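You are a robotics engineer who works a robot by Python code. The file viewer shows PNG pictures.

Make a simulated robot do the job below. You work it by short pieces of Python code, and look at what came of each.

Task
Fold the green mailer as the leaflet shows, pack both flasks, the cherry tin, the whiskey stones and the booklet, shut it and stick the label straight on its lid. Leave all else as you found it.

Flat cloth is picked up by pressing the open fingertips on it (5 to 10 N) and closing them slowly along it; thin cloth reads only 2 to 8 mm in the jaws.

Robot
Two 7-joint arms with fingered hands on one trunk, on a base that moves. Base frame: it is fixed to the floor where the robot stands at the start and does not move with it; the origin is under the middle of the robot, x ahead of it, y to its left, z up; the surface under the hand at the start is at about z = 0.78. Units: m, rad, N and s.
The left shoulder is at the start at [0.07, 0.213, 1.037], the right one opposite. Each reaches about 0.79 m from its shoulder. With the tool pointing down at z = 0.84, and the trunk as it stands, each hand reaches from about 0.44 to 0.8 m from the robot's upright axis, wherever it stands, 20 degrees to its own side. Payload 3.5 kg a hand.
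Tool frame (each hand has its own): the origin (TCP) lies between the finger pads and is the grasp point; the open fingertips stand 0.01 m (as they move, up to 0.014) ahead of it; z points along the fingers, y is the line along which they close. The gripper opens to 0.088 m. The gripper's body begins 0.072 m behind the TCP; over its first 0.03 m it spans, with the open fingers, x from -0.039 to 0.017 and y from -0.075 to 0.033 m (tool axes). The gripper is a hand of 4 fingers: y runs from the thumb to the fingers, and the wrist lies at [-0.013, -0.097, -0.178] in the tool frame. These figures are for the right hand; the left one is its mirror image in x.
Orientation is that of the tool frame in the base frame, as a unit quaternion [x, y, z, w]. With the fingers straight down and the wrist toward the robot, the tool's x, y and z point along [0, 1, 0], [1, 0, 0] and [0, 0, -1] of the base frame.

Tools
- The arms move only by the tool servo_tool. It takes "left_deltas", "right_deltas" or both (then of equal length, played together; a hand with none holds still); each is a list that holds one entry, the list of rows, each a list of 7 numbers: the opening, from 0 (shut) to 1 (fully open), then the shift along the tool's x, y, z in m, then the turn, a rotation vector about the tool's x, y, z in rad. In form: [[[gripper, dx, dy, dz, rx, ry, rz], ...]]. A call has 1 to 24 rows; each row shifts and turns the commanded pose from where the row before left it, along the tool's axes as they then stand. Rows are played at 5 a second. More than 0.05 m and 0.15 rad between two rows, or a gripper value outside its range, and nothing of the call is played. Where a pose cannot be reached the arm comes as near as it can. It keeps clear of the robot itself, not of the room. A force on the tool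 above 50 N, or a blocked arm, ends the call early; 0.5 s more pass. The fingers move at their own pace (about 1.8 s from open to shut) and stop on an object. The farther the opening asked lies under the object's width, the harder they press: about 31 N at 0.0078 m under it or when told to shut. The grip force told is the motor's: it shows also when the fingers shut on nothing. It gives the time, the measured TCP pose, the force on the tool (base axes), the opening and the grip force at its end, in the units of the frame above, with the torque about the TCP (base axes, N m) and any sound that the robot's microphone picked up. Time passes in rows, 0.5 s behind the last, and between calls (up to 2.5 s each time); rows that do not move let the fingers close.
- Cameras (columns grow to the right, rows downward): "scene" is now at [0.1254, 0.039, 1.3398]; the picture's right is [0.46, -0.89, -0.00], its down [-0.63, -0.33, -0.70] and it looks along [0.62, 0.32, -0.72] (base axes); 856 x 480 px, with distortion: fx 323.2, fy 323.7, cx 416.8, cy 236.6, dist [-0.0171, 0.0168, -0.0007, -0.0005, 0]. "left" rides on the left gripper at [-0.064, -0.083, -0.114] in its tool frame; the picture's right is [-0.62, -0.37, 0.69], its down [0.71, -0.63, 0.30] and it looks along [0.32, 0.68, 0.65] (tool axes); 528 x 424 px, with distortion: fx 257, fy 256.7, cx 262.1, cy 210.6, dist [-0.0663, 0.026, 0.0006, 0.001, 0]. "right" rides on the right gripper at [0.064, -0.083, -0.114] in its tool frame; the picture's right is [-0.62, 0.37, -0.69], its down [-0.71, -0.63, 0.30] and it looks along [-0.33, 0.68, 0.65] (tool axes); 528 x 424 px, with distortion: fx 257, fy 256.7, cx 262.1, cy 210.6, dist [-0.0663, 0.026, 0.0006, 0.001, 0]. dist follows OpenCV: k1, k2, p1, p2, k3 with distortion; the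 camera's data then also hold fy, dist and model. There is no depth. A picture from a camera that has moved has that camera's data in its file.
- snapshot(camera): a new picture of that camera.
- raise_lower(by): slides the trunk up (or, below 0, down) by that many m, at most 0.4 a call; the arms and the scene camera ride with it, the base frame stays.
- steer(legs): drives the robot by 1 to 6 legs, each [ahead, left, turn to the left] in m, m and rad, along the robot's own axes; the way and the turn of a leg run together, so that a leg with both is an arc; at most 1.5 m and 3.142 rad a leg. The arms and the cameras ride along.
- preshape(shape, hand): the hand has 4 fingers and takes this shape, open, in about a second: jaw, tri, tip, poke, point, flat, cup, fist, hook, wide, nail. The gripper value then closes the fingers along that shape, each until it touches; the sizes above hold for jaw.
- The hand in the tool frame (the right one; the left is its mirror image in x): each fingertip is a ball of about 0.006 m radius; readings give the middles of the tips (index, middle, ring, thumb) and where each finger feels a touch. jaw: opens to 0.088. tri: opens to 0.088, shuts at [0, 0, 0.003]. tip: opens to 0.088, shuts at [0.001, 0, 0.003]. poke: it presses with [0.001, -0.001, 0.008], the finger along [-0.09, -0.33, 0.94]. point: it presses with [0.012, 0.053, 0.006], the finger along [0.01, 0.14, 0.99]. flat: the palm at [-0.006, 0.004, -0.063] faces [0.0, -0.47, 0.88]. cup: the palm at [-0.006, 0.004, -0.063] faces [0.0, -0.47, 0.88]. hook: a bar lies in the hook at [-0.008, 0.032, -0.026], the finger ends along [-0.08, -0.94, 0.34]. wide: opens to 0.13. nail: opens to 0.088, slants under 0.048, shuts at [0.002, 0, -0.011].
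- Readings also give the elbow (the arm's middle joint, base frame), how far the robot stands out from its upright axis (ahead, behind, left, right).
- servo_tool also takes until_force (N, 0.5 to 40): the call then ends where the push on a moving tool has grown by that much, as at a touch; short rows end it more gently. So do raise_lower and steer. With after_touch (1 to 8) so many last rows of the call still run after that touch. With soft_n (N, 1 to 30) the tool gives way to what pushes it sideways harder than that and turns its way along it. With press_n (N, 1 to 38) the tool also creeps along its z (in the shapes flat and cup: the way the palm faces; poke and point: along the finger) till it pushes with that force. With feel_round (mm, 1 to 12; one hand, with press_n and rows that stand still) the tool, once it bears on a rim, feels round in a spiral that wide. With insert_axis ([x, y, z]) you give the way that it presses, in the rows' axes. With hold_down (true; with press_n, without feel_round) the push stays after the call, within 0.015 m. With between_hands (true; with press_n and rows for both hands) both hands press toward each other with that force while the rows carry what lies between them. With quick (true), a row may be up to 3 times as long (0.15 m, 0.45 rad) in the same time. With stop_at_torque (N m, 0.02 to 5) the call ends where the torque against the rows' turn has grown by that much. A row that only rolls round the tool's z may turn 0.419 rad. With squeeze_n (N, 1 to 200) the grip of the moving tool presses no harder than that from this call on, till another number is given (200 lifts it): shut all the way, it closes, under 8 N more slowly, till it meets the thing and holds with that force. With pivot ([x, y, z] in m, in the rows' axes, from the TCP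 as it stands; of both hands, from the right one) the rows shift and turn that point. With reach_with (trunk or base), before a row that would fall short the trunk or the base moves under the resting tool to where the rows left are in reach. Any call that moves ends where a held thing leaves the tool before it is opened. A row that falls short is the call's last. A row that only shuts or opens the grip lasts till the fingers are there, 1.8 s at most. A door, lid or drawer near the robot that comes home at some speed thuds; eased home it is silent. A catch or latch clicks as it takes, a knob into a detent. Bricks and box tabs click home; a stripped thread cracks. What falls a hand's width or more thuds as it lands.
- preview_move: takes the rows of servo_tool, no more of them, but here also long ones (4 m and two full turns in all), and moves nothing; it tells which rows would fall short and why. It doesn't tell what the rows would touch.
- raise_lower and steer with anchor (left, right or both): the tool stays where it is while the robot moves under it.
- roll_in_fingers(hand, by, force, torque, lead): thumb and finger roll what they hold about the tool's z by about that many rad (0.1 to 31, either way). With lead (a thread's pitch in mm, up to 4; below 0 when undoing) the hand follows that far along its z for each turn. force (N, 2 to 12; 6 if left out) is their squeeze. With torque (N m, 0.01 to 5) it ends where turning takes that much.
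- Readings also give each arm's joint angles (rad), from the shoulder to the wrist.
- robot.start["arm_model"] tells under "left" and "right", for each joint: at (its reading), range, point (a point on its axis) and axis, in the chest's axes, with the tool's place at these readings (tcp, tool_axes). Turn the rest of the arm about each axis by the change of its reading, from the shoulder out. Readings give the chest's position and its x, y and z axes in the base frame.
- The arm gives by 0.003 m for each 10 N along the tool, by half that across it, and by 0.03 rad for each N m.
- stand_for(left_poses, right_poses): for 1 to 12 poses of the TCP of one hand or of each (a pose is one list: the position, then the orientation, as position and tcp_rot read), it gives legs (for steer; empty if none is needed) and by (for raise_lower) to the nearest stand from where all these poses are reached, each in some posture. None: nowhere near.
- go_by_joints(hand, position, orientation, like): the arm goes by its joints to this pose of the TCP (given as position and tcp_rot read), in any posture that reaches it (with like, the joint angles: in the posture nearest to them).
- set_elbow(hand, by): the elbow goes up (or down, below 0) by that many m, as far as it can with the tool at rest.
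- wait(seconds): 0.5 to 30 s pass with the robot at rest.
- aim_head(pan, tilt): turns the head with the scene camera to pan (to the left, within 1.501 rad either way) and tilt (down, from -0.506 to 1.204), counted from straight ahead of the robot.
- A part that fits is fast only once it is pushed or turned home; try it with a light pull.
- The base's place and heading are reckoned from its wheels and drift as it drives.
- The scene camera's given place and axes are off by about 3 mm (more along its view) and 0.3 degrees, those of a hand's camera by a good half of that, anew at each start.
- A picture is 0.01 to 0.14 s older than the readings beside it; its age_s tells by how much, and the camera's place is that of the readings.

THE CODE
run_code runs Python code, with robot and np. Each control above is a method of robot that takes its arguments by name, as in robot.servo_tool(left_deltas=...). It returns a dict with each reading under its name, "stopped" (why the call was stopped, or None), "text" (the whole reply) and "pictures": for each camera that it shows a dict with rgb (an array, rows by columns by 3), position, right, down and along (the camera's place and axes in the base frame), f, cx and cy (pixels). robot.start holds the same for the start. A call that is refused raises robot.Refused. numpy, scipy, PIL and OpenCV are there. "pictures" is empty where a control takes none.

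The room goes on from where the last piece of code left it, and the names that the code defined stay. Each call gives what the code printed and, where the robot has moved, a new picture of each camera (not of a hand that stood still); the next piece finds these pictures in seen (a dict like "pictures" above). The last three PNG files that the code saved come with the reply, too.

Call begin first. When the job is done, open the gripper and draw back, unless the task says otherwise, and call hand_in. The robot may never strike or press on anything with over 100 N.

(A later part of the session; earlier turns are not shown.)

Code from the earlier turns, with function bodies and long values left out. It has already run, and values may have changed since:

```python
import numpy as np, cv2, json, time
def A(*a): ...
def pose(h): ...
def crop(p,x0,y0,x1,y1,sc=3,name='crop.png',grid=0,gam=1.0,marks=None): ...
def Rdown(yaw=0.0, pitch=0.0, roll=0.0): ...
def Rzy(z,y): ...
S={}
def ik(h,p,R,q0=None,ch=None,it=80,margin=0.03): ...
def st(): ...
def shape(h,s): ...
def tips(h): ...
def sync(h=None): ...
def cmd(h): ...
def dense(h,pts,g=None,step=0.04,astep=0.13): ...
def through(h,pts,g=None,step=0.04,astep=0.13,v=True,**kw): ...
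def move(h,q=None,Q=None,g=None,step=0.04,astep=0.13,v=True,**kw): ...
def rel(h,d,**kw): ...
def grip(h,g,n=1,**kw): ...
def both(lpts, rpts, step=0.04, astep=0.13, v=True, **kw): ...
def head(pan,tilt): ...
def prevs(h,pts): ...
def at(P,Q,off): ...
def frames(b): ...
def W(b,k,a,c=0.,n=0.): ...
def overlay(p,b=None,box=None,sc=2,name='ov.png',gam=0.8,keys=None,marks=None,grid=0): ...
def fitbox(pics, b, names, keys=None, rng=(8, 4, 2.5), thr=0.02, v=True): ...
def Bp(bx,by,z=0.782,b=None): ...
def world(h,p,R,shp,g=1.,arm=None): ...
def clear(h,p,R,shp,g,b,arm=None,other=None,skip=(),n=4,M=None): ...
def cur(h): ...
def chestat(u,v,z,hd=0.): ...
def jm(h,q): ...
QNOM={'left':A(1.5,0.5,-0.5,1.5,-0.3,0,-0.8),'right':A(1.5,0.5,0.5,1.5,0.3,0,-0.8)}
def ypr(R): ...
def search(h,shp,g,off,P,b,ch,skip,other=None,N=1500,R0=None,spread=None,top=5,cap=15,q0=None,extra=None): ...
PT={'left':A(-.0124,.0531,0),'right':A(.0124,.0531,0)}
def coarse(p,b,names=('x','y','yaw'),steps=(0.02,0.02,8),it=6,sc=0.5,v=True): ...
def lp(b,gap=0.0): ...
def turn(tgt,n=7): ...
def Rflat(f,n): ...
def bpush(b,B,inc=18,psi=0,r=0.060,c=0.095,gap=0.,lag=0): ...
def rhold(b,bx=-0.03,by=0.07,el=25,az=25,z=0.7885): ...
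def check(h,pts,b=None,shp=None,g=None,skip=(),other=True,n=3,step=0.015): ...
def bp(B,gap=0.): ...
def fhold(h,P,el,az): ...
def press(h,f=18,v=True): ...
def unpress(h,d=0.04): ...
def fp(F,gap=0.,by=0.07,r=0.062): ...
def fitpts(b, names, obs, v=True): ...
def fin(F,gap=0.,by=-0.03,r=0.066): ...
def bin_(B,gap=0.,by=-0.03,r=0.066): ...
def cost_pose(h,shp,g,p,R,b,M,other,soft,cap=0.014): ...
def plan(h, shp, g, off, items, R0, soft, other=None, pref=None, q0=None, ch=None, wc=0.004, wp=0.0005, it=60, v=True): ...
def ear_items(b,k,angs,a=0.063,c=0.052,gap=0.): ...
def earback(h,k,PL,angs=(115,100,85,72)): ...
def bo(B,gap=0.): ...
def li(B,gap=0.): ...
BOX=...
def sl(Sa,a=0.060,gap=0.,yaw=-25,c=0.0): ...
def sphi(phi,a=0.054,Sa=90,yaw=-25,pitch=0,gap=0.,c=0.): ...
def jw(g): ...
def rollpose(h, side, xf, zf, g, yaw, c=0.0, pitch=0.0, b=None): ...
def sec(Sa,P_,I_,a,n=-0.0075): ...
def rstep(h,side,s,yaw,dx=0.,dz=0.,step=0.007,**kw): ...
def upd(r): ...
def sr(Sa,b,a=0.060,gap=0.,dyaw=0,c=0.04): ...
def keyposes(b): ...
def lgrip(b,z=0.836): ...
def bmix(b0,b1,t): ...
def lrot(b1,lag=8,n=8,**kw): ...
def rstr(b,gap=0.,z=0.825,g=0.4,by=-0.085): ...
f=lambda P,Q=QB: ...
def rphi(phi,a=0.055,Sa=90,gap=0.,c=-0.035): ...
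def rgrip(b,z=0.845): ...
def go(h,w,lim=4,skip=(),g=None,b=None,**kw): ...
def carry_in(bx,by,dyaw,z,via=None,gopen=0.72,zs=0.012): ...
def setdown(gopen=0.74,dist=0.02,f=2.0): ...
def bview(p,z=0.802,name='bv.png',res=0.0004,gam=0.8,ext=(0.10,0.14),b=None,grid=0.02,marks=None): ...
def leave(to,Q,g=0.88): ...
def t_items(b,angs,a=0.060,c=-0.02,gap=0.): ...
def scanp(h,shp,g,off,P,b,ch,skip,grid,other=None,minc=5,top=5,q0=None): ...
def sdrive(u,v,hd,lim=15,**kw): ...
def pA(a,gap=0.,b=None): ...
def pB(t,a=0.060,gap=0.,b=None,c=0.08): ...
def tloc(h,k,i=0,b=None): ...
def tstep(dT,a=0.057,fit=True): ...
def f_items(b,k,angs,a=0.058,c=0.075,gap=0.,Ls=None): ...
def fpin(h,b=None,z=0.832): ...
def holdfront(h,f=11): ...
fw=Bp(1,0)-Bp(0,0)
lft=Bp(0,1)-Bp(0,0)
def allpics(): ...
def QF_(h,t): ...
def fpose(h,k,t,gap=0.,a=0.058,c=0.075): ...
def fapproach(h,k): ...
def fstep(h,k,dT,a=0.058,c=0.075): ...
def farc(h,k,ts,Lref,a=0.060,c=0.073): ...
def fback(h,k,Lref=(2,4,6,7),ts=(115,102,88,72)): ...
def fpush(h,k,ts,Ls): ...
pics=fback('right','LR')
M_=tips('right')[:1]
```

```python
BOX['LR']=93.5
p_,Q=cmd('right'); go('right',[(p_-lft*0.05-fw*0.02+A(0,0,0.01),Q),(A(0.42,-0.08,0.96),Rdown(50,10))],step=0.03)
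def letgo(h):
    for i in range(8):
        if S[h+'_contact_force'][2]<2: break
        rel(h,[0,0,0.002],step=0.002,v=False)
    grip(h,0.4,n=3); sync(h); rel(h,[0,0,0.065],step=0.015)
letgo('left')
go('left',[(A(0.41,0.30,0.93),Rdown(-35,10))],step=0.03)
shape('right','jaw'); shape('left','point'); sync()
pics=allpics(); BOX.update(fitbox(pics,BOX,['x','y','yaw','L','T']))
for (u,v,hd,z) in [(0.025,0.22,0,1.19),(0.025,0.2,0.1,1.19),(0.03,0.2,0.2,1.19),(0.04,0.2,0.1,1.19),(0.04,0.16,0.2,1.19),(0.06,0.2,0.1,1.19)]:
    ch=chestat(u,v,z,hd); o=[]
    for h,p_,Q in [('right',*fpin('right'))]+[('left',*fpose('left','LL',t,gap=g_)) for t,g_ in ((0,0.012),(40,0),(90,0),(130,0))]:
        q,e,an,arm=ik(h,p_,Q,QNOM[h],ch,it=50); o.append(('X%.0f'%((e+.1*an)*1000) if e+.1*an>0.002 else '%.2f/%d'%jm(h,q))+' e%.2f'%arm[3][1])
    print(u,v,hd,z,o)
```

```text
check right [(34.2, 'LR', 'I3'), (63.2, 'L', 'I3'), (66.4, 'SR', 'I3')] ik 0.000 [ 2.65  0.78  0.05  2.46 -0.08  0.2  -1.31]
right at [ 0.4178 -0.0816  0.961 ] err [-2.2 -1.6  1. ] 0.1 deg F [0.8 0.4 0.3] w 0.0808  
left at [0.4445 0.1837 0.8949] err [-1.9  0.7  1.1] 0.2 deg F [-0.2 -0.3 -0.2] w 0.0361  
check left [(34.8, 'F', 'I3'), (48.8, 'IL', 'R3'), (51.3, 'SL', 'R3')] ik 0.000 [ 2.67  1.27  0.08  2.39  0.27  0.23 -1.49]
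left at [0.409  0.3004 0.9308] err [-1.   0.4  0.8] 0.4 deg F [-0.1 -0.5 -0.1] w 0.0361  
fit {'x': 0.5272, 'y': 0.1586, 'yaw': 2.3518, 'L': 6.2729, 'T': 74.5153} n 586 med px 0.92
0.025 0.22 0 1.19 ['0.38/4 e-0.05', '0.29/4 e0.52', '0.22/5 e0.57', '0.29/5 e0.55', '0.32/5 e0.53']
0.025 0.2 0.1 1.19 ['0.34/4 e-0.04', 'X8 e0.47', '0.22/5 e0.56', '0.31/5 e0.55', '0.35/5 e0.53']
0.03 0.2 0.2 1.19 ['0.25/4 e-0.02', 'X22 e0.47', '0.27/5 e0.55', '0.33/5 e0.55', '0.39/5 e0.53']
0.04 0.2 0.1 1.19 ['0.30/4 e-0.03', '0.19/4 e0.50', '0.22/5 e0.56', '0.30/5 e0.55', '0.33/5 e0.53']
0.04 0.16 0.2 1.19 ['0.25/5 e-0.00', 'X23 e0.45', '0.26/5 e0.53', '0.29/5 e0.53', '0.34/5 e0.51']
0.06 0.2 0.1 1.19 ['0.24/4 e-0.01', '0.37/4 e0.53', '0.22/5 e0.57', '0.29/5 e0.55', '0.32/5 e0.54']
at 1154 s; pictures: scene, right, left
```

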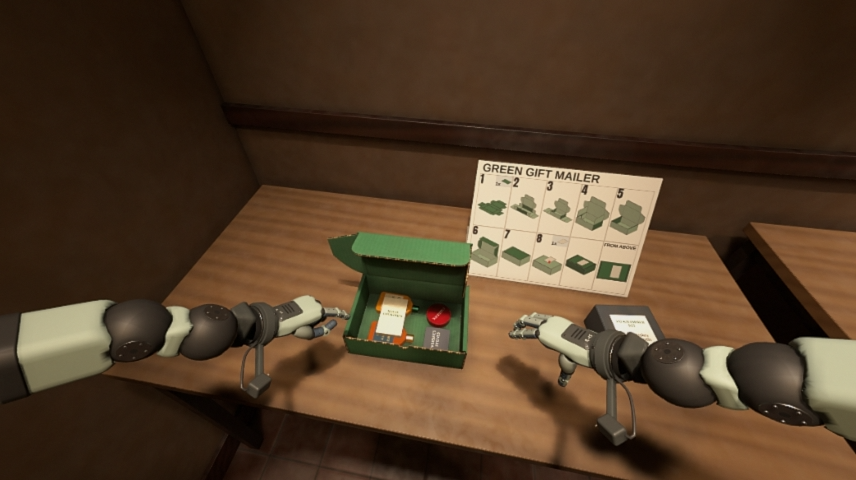

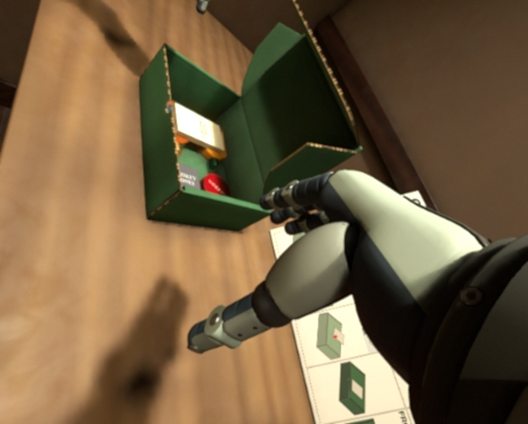

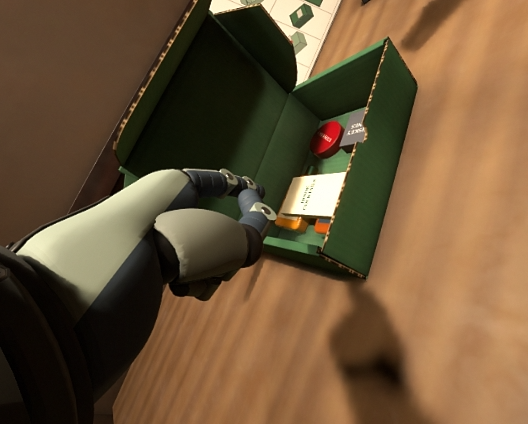

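```python
print(S['stands out'],S['left_elbow'])
go('left',[(A(0.43,0.27,0.95),Rdown(-40,15))],step=0.03)
sdrive(0.04,0.21,0.0); head(-0.1,0.8)
pics=allpics(); BOX.update(fitbox(pics,coarse(pics[0],BOX),['x','y','yaw','L','T']))
fw=Bp(1,0)-Bp(0,0); lft=Bp(0,1)-Bp(0,0)
holdfront('right')
p0,Q0=fpose('left','LL',0,gap=0.012); w=[(p0+lft*0.07-fw*0.08+A(0,0,0.03),Rdown(-65,28,-4)),(p0+lft*0.05+A(0,0,0.015),Q0)]
q=np.array(S['left_joint angles'])
for pp,QQ,_ in dense('left',w): q,e,an,arm=ik('left',pp,QQ,q); print(np.round(arm[3],2),end=' ')
print(); check('left',w); print(prevs('left',w))
```

```text
[0.446, 0.265, 0.572, 0.499] [0.1291 0.565  1.2335]
check left [(66.2, 'T', 'palm'), (83.1, 'F', 'I3'), (84.3, 'IL', 'I3')] ik 0.000 [ 2.5   1.21  0.26  2.37  0.17  0.19 -1.51]
left at [0.4296 0.2695 0.949 ] err [-0.4 -0.5 -1. ] 0.4 deg F [ 0.7 -0.5  0.7] w 0.0  
drive clearance (np.float64(48.4), 'right', 'LR', 'R2')
left p [0.453  0.3989 0.948 ] q [0.9087 0.3966 0.0518 0.1196] F [-0.9444 -0.0899  0.2   ] M [0.024 0.015 0.02 ] w 0.0 gf 0.0 point
right p [0.424  0.0506 0.9611] q [0.3633 0.9276 0.081  0.0314] F [-0.4872  0.1125  0.6   ] M [-0.003   0.0315 -0.02  ] w 0.0815 gf 0.1 jaw
base [0.0387 0.2105 0.0021] chest [0.0412 0.2091 1.174 ] out [0.454, 0.265, 0.563, 0.499] elb [0.1928 0.6936 1.2463] [ 0.2384 -0.212   1.341 ]
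qL [2.513, 1.211, 0.25, 2.374, 0.173, 0.195, -1.515] qR [2.627, 0.796, 0.031, 2.473, -0.105, 0.222, -1.353]
coarse {'x': 0.5322, 'y': 0.1542, 'yaw': 3.3518}
fit {'x': 0.5283, 'y': 0.1564, 'yaw': 2.2672, 'L': 6.3011, 'T': 75.5016} n 510 med px 0.90
check right [(30.1, 'F', 'T3'), (36.3, 'IR', 'M3'), (37.8, 'SR', 'M3')] ik 0.000 [ 2.32 -0.14  0.51  2.32  0.52  0.58  0.4 ]
right at [0.4496 0.1252 0.8905] err [ 1.8 -3.  -1.5] 0.1 deg F [-0.4 -0.3  1. ] w 0.035  
check right [(15.2, 'F', 'T3'), (40.8, 'base', 'I3'), (41.5, 'contents', 'I1')] ik 0.000 [ 2.1  -0.2   0.42  2.21  0.51  0.71  0.41]
right at [0.4481 0.126  0.8314] err [ 0.3 -2.2 -0.6] 0.2 deg F [-0.4  0.4 -0.8] w 0.035  
right p [0.4484 0.1259 0.8309] q [ 0.6667  0.7453 -0.0002  0.002 ] F [ 1.0718 -0.2474  0.5   ] M [-0.0307 -0.0442  0.1   ] w 0.0 gf 25.1 jaw
right p [0.4496 0.1252 0.8289] q [0.6667 0.7453 0.0028 0.0023] F [-0.8395 -0.5246 14.1   ] M [-0.0217 -0.0052  0.09  ] w 0.0 gf 24.7 jaw
{'I': array([0.4488, 0.131 , 0.8259]), 'M': array([0.4497, 0.1204, 0.8259]), 'R': array([0.4494, 0.1026, 0.8282]), 'T': array([0.4458, 0.1261, 0.8276])}
[0.2  0.69 1.24] [0.22 0.69 1.24] [0.24 0.68 1.23] [0.26 0.67 1.22] [0.29 0.65 1.19] [0.32 0.63 1.15] [0.35 0.57 1.1 ] 
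check left [(34.4, 'LL', 'I3'), (63.7, 'wall', 'arm'), (102.9, 'L', 'I3')] ik 0.000 [ 1.3   0.63  1.2   0.6  -0.47 -1.42 -1.45]
True
at 1172 s; pictures: scene, right, left
```

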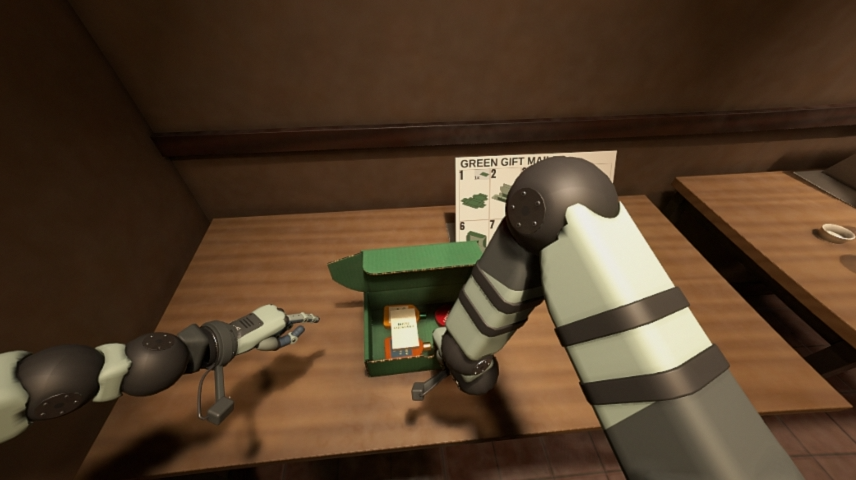

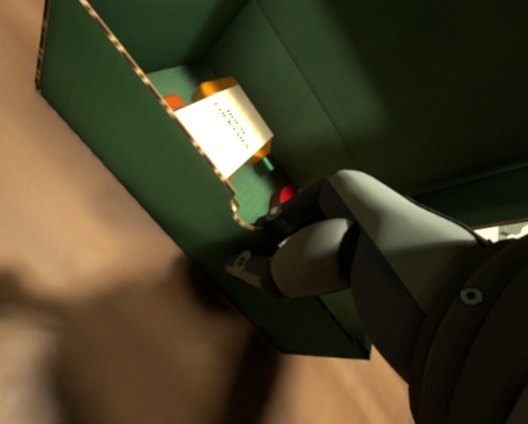

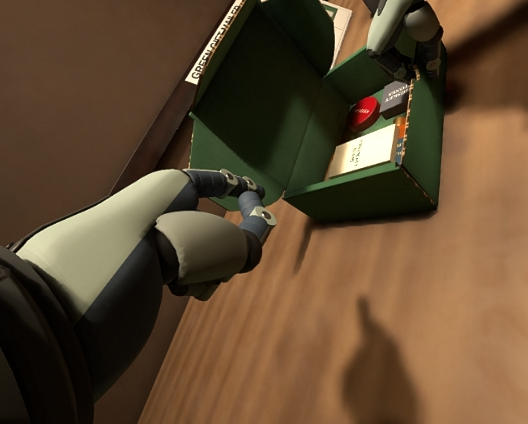

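```python
through('left',w[:1],step=0.03); print(S['stands out'],S['left_elbow']); through('left',w[1:],step=0.03); print(S['stands out'],S['left_elbow'])
pics=allpics(); BOX.update(fitbox(pics,BOX,['x','y','yaw','L','T','LL'],rng=(5,3)))
p0,Q0=fpose('left','LL',BOX['LL'],gap=0.012); go('left',[(p0,Q0)],step=0.012,lim=2); move('left',*fpose('left','LL',BOX['LL']),step=0.005)
for t,L_ in ((10,9),(22,13),(35,16),(48,17),(62,17),(76,16)):
    pics=farc('left','LL',(t,),L_)
    if np.linalg.norm(S['left_contact_force'])>7: break
M_=tips('left')[:1]; overlay(pics[0],BOX,None,4,'a.png',marks=M_); overlay(pics[1],BOX,(0,0,528,424),2,'c.png',marks=M_); print(S['stands out'],S['left_elbow'])
```

```text
left at [0.536  0.4449 0.9352] err [-1.1  0.6  0. ] 0.1 deg F [-0.3 -0.   0. ] w 0.0  
[0.534, 0.265, 0.538, 0.272] [0.2573 0.6713 1.2199]
left at [0.6175 0.4296 0.9211] err [-0.3  2.1  0.9] 0.2 deg F [ 0.2 -0.8  0.4] w 0.0  
[0.623, 0.265, 0.461, 0.272] [0.3451 0.5911 1.1074]
fit {'x': 0.5305, 'y': 0.1565, 'yaw': 2.9272, 'L': 7.4087, 'T': 77.7023, 'LL': 1.9442} n 379 med px 0.99
check left [(12.0, 'LL', 'I3'), (54.0, 'L', 'I3'), (83.3, 'SL', 'I3')] ik 0.000 [ 1.36  0.64  1.09  0.81 -0.45 -1.2  -1.49]
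left at [0.6154 0.3786 0.9067] err [-0.4 -0.6  1.5] 0.3 deg F [ 0.7 -0.6  0.4] w 0.0  
left at [0.6035 0.3777 0.9053] err [-0.4 -0.5  1.7] 0.3 deg F [0.1 0.2 0.6] w 0.0  
fit {'x': 0.5301, 'y': 0.1564, 'yaw': 3.227, 'L': 11.9981, 'LL': 5.9778} n 348 med px 1.08
   F [ 1.5 -0.2  0.8] [ 0.0586 -0.0757 -0.0081] hold [-1.4  0.5 12. ]
fit {'x': 0.5306, 'y': 0.1563, 'yaw': 2.7568, 'L': 17.0864, 'LL': 14.1119} n 300 med px 1.22
   F [ 1.3 -0.1  0.8] [ 0.0595 -0.0751 -0.0029] hold [-1.6  1.1 11.6]
fit {'x': 0.5305, 'y': 0.155, 'yaw': 2.4083, 'L': 19.6532, 'LL': 28.8464} n 314 med px 0.79
   F [1.5 1.7 0.5] [ 0.0595 -0.0761 -0.0074] hold [-1.4 -0.8 10.7]
fit {'x': 0.5313, 'y': 0.1546, 'yaw': 2.273, 'L': 18.6081, 'LL': 46.7416} n 325 med px 0.85
   F [1.2 2.3 0.9] [ 0.0587 -0.077  -0.0052] hold [-1.9 -0.6 11.9]
fit {'x': 0.5307, 'y': 0.1538, 'yaw': 2.7365, 'L': 17.9912, 'LL': 58.6377} n 303 med px 0.99
   F [0.8 3.8 2. ] [ 0.0576 -0.0774 -0.007 ] hold [-0.7 -0.7 10.3]
fit {'x': 0.5312, 'y': 0.1542, 'yaw': 2.3227, 'L': 17.333, 'LL': 78.141} n 280 med px 0.86
   F [0.7 1.7 1.5] [ 0.0609 -0.0751 -0.0085] hold [ 0.1 -1.  10.8]
[0.521, 0.265, 0.513, 0.272] [0.303  0.6427 1.1684]
at 1186 s; pictures: scene, left, a.png, c.png
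```

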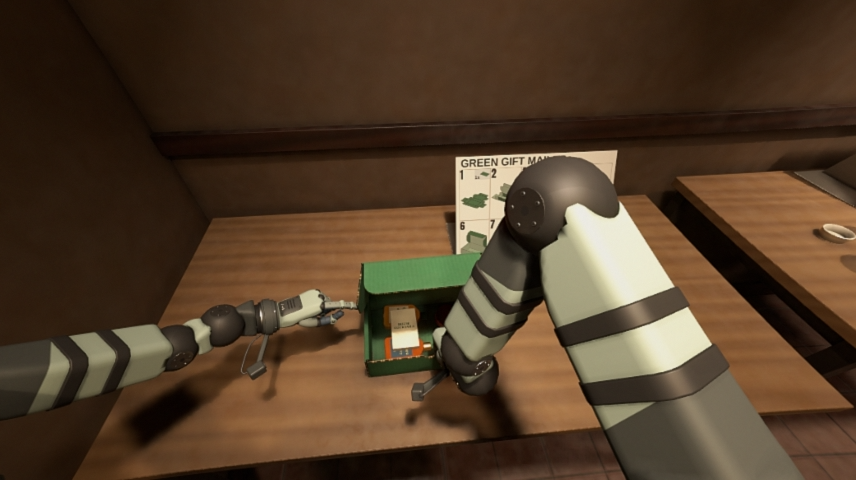

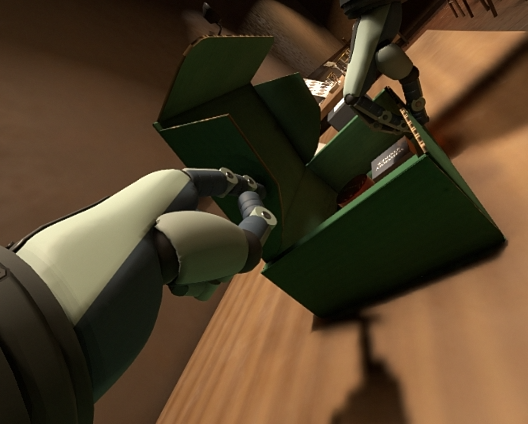

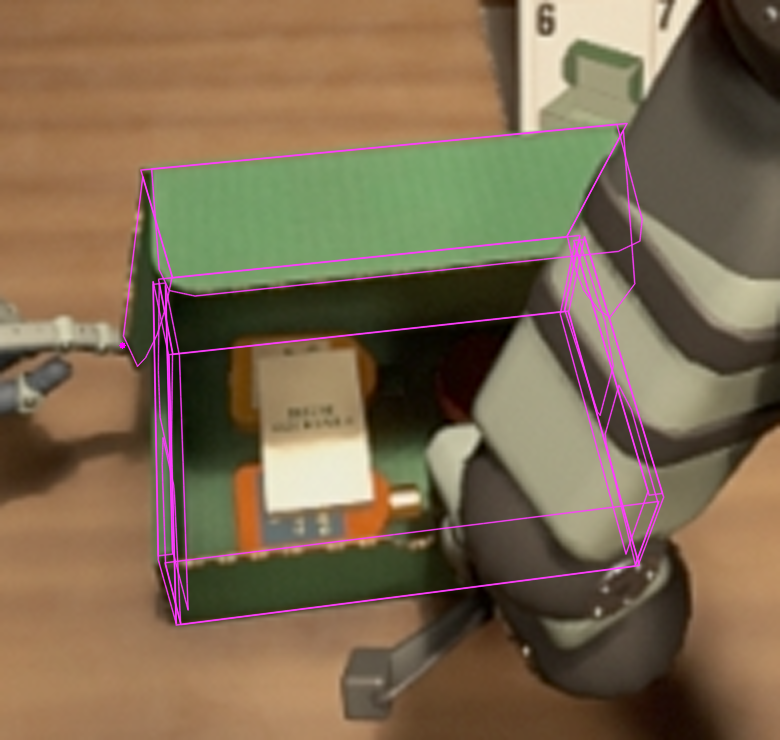

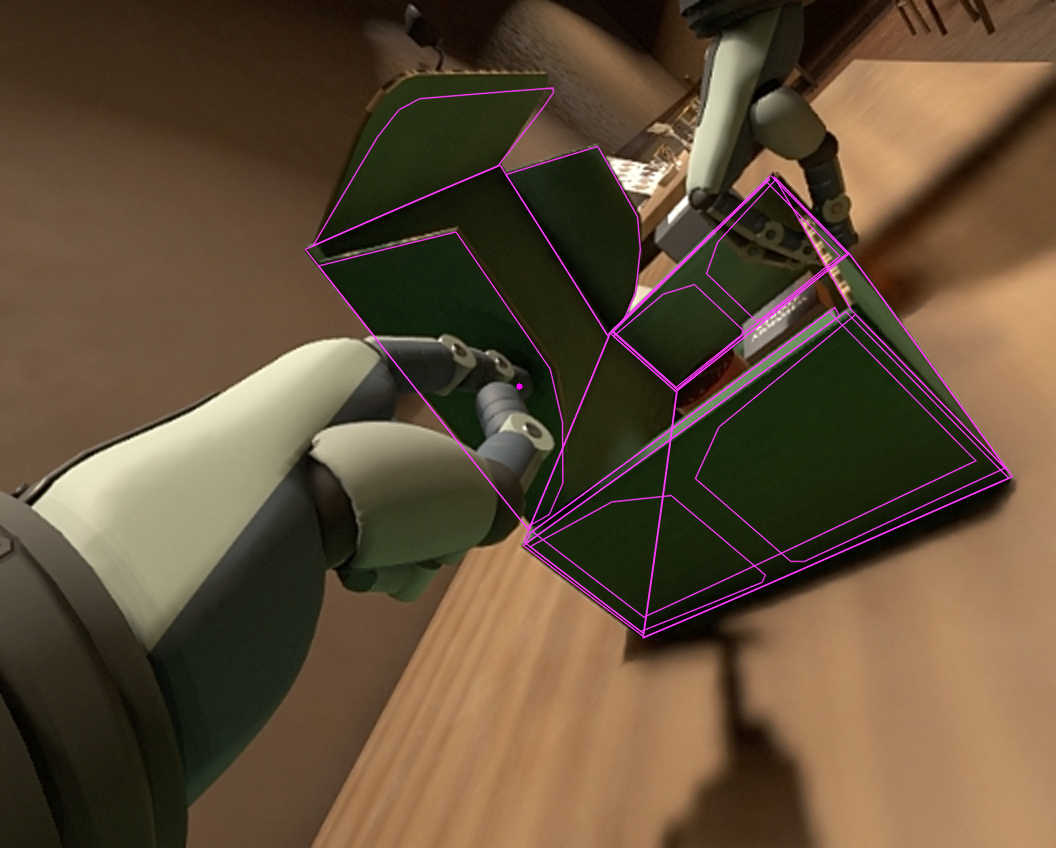

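```python
import inspect
print(BOX)
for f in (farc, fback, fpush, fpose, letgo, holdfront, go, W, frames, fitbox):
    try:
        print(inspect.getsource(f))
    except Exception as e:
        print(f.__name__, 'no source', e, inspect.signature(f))
allpics()
```

```text
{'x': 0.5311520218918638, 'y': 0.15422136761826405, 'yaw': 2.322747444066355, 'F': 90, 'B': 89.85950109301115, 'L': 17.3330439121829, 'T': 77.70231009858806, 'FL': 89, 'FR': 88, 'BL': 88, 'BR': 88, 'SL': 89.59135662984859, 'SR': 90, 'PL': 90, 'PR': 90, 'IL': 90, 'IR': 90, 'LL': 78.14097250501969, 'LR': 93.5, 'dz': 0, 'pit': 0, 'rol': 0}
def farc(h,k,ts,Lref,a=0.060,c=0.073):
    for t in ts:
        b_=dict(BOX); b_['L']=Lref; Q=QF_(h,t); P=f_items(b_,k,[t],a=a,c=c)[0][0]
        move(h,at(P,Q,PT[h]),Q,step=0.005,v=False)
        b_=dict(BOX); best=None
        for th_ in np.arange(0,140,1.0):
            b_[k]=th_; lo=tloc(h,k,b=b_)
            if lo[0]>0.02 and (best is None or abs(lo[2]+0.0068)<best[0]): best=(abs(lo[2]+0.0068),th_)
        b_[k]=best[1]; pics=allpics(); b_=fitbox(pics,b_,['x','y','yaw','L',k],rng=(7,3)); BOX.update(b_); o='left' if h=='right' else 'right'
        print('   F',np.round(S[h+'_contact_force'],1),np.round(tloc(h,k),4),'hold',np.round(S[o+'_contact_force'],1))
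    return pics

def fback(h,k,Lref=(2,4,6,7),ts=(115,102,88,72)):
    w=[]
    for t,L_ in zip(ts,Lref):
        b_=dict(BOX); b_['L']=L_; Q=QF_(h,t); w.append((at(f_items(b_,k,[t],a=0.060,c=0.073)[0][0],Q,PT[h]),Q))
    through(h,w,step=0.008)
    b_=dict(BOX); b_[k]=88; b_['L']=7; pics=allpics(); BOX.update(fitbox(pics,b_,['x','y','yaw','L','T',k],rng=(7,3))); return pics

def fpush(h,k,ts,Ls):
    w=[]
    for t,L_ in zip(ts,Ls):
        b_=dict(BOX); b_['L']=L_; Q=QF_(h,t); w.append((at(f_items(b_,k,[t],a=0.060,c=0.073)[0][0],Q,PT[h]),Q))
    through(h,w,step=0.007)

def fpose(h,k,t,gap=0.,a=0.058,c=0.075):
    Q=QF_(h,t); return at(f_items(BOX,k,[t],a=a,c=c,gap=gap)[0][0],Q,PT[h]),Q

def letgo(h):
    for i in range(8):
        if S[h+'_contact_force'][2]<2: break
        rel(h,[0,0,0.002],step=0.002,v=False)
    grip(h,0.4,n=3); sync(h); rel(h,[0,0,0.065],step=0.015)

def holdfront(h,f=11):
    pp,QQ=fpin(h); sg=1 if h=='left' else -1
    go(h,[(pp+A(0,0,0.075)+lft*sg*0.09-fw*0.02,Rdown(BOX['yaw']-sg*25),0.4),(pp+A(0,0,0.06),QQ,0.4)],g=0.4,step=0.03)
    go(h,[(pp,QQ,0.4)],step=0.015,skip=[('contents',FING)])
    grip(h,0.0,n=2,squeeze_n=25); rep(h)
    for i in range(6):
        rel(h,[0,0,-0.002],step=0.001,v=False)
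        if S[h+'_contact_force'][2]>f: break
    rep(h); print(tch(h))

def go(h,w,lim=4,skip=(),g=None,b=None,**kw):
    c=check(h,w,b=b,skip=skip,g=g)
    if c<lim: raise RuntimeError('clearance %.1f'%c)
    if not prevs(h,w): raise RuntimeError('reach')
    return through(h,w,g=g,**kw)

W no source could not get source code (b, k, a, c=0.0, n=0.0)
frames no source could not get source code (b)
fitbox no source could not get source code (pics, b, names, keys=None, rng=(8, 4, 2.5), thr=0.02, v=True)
at 1186 s; pictures: none, as the robot has not moved
```

```python
pics=farc('left','LL',(90,),13)
pics=farc('left','LL',(103,),9)
print(BOX)
st()
```

```text
fit {'x': 0.5315, 'y': 0.155, 'yaw': 1.7635, 'L': 13.5318, 'LL': 94.8431} n 286 med px 0.94
   F [-0.1  1.9 -0.2] [ 0.0587 -0.0752 -0.0125] hold [-0.9 -1.2 11.1]
fit {'x': 0.5316, 'y': 0.1553, 'yaw': 1.5932, 'L': 9.2821, 'LL': 111.1583} n 269 med px 0.95
   F [-0.8  0.9 -0.3] [ 0.059  -0.0742 -0.0157] hold [-2.1 -1.3 11.2]
{'x': 0.5316159103213411, 'y': 0.15532387870358494, 'yaw': 1.5931905044473624, 'F': 90, 'B': 89.85950109301115, 'L': 9.282086388553244, 'T': 77.70231009858806, 'FL': 89, 'FR': 88, 'BL': 88, 'BR': 88, 'SL': 89.59135662984859, 'SR': 90, 'PL': 90, 'PR': 90, 'IL': 90, 'IR': 90, 'LL': 111.1583456580687, 'LR': 93.5, 'dz': 0, 'pit': 0, 'rol': 0}
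left p [0.5318 0.3071 0.8933] q [0.9232 0.2168 0.0663 0.3104] F [-0.8169  0.907  -0.3   ] M [-0.0045 -0.0195  0.02  ] w 0.0804 gf 0.0 point
right p [0.4479 0.1263 0.8297] q [0.6673 0.7448 0.0019 0.0012] F [-2.1363 -1.2515 11.2   ] M [-0.012  -0.0075  0.01  ] w 0.0 gf 25.4 jaw
base [0.0387 0.2105 0.0021] chest [0.0407 0.2097 1.1756] out [0.523, 0.265, 0.51, 0.272] elb [0.3092 0.6406 1.163 ] [0.3773 0.0607 1.2922]
qL [1.609, 0.89, 0.731, 1.794, -0.476, -0.234, -1.777] qR [2.068, -0.168, 0.433, 2.213, 0.538, 0.744, 0.391]
at 1188 s; pictures: scene, left
```

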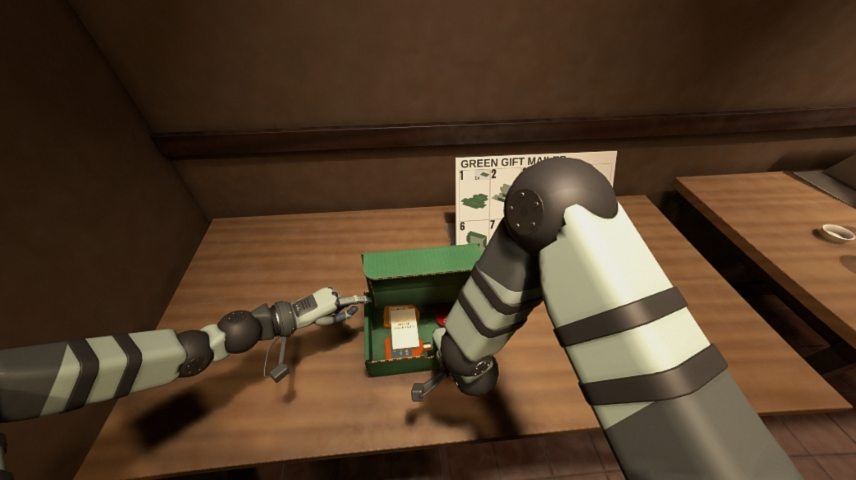

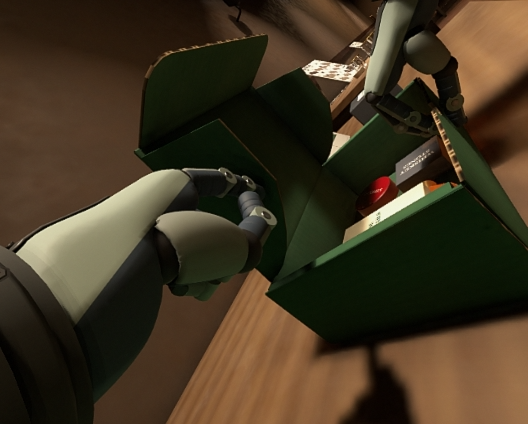

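```python
def fang(h,k,L=None):
    b_=dict(BOX); best=None
    if L is not None: b_['L']=L
    for th_ in np.arange(0,150,0.5):
        b_[k]=th_; lo=tloc(h,k,b=b_)
        if lo[0]>0.02 and (best is None or abs(lo[2]+0.0068)<best[0]): best=(abs(lo[2]+0.0068),th_)
    return best[1]
print(fang('left','LL'))
pics=farc('left','LL',(114,),5); print(fang('left','LL'))
pics=farc('left','LL',(123,),2); print(fang('left','LL'))
```

```text
102.5
fit {'x': 0.5317, 'y': 0.1556, 'yaw': 1.3961, 'L': 5.5001, 'LL': 113.6635} n 263 med px 1.01
   F [-0.6  2.4 -1.4] [ 0.061  -0.0748 -0.0058] hold [-0.4 -0.2 10.6]
114.5
fit {'x': 0.5316, 'y': 0.1553, 'yaw': 1.5296, 'L': 2.2203, 'LL': 123.0923} n 252 med px 1.12
   F [-0.9  1.9 -0.3] [ 0.0605 -0.0747 -0.0079] hold [-1.5 -0.5 11. ]
122.0
at 1190 s; pictures: scene, left
```

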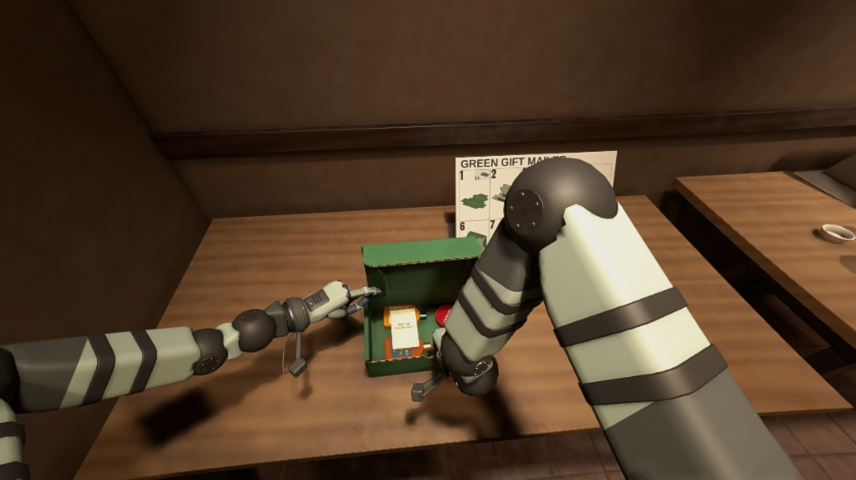

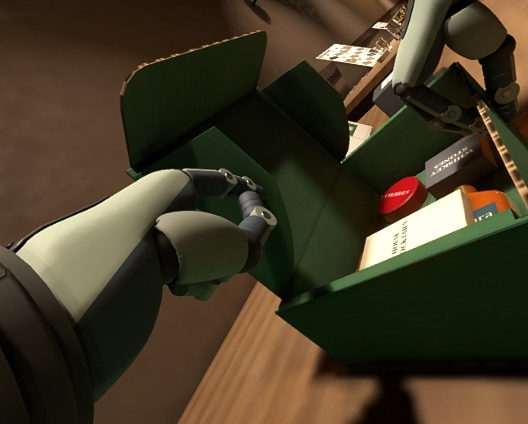

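```python
pics=farc('left','LL',(133,),0); print(fang('left','LL'))
pics=fback('left','LL'); print(BOX)
```

```text
fit {'x': 0.5321, 'y': 0.1568, 'yaw': 0.5663, 'L': -0.0224, 'LL': 134.483} n 250 med px 1.28
   F [-2.   2.1 -0.6] [ 0.0618 -0.0752 -0.0101] hold [ 0.1 -1.5 11.1]
131.5
left at [0.5484 0.3417 0.8973] err [-0.4 -1.3  1. ] 0.2 deg F [ 0.1 -0.   0.3] w 0.0  
fit {'x': 0.5312, 'y': 0.1542, 'yaw': 2.229, 'L': 6.7206, 'T': 69.8318, 'LL': 95.5243} n 328 med px 0.90
{'x': 0.5311788791394497, 'y': 0.15423131945598587, 'yaw': 2.2289837982823806, 'F': 90, 'B': 89.85950109301115, 'L': 6.720569406448623, 'T': 69.83183326168606, 'FL': 89, 'FR': 88, 'BL': 88, 'BR': 88, 'SL': 89.59135662984859, 'SR': 90, 'PL': 90, 'PR': 90, 'IL': 90, 'IR': 90, 'LL': 95.52429884018922, 'LR': 93.5, 'dz': 0, 'pit': 0, 'rol': 0}
at 1194 s; pictures: scene, left
```

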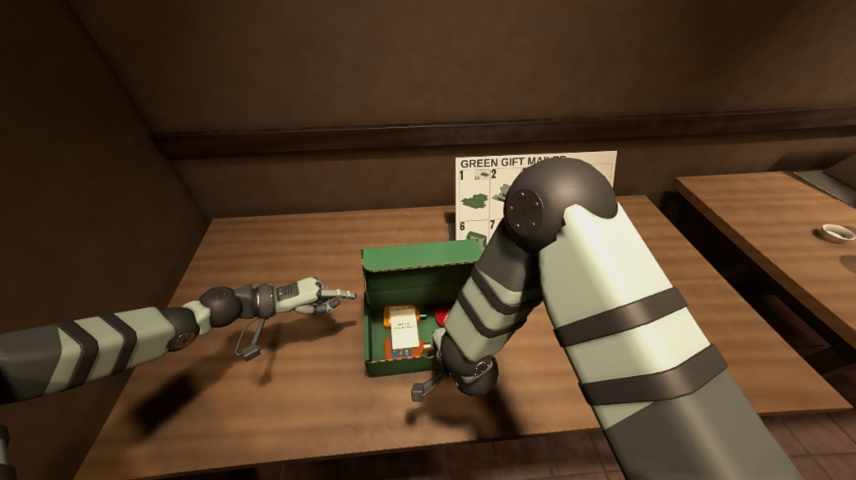

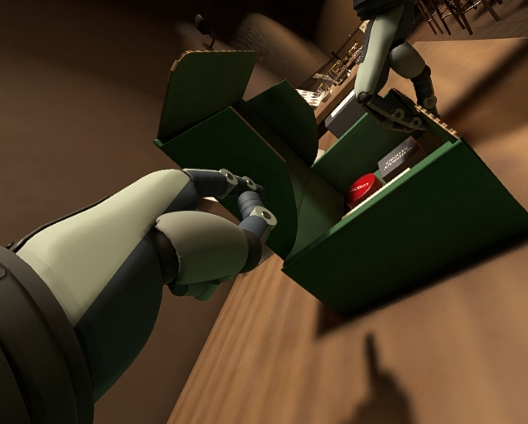

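```python
sync('left')
p,q=pose('left')
go('left',[(p+lft*0.05+A(0,0,0.02),q)],step=0.02)
letgo('right')
st()
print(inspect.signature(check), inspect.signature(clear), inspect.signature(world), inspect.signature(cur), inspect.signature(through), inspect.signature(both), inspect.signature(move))
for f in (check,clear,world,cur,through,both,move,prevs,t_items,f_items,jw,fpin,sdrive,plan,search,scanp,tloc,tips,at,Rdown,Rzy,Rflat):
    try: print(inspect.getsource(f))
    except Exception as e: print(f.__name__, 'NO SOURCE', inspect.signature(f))
```

```text
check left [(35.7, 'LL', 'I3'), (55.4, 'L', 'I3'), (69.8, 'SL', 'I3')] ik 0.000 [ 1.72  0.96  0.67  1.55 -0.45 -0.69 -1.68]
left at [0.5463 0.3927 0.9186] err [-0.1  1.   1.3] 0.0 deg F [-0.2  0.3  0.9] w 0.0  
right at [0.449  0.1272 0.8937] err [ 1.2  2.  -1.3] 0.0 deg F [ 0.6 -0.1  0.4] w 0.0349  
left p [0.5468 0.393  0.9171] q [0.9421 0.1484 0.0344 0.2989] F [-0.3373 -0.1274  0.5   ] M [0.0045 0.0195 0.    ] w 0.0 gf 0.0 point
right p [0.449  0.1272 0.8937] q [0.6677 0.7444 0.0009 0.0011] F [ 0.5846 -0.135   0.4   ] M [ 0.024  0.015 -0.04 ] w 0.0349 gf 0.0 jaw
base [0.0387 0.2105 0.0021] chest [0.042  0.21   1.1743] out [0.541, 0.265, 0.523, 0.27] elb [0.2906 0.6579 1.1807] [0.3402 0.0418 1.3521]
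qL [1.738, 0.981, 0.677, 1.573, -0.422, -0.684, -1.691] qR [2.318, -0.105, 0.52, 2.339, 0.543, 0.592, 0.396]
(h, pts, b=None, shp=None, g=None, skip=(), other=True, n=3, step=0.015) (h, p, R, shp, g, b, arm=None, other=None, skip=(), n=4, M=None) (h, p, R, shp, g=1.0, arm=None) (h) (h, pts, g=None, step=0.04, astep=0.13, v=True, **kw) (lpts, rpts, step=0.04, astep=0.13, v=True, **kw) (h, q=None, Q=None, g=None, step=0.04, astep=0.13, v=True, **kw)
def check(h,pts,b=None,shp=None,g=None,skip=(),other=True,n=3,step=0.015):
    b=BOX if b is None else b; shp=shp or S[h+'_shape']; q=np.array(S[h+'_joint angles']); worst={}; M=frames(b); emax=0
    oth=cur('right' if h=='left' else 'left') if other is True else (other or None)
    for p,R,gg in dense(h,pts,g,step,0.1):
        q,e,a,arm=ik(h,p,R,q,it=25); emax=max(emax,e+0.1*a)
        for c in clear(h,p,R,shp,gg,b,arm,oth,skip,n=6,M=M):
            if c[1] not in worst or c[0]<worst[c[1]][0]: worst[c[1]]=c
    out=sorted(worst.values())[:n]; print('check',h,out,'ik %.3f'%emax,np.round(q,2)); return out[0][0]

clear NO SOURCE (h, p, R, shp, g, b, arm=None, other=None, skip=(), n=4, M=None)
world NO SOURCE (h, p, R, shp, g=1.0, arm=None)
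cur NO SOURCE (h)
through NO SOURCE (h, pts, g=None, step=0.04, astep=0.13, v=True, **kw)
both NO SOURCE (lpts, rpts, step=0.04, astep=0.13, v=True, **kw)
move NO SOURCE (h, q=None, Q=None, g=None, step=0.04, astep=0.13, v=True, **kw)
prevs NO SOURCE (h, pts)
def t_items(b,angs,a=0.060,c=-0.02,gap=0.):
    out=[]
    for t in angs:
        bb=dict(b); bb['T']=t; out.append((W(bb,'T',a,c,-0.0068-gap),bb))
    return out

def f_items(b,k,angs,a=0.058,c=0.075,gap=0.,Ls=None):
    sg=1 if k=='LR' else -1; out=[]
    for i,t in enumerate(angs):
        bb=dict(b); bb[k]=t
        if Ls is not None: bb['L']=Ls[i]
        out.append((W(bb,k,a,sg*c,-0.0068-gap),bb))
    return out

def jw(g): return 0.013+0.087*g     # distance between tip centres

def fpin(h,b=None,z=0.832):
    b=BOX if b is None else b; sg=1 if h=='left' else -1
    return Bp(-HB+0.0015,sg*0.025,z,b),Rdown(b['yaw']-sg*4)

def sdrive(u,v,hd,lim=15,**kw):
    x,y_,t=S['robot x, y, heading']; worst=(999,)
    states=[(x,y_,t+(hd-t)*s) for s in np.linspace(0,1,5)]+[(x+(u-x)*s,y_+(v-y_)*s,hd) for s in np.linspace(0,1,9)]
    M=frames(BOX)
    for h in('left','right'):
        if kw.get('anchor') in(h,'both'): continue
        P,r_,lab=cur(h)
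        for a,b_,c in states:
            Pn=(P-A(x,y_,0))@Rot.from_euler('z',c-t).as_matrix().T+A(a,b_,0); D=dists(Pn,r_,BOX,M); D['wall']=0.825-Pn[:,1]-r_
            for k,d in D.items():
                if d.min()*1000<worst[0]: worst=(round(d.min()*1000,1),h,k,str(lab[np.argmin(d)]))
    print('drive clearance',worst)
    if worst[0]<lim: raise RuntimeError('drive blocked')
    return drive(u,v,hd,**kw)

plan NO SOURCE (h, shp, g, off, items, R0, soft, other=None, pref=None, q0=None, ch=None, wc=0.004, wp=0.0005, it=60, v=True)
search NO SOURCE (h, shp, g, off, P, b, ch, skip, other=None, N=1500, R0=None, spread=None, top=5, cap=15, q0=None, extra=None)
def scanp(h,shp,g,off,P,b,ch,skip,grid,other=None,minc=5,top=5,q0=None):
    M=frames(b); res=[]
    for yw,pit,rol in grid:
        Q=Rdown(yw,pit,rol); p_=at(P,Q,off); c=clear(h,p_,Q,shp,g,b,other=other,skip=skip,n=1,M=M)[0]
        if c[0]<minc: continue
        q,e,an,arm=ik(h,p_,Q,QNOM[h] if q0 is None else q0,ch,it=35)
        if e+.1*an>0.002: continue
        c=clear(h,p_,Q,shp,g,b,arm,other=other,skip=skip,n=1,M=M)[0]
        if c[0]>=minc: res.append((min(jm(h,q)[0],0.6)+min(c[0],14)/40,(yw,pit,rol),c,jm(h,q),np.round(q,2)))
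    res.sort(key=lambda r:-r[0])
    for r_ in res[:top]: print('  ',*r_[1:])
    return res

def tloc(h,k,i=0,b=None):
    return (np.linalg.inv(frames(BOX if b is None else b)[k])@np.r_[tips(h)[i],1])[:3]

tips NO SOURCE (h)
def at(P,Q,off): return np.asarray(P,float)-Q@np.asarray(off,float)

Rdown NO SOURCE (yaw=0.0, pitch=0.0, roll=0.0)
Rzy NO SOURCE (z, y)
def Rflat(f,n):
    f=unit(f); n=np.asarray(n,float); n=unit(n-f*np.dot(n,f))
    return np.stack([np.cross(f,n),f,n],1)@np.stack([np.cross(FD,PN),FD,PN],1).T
at 1199 s; pictures: scene, right, left
```

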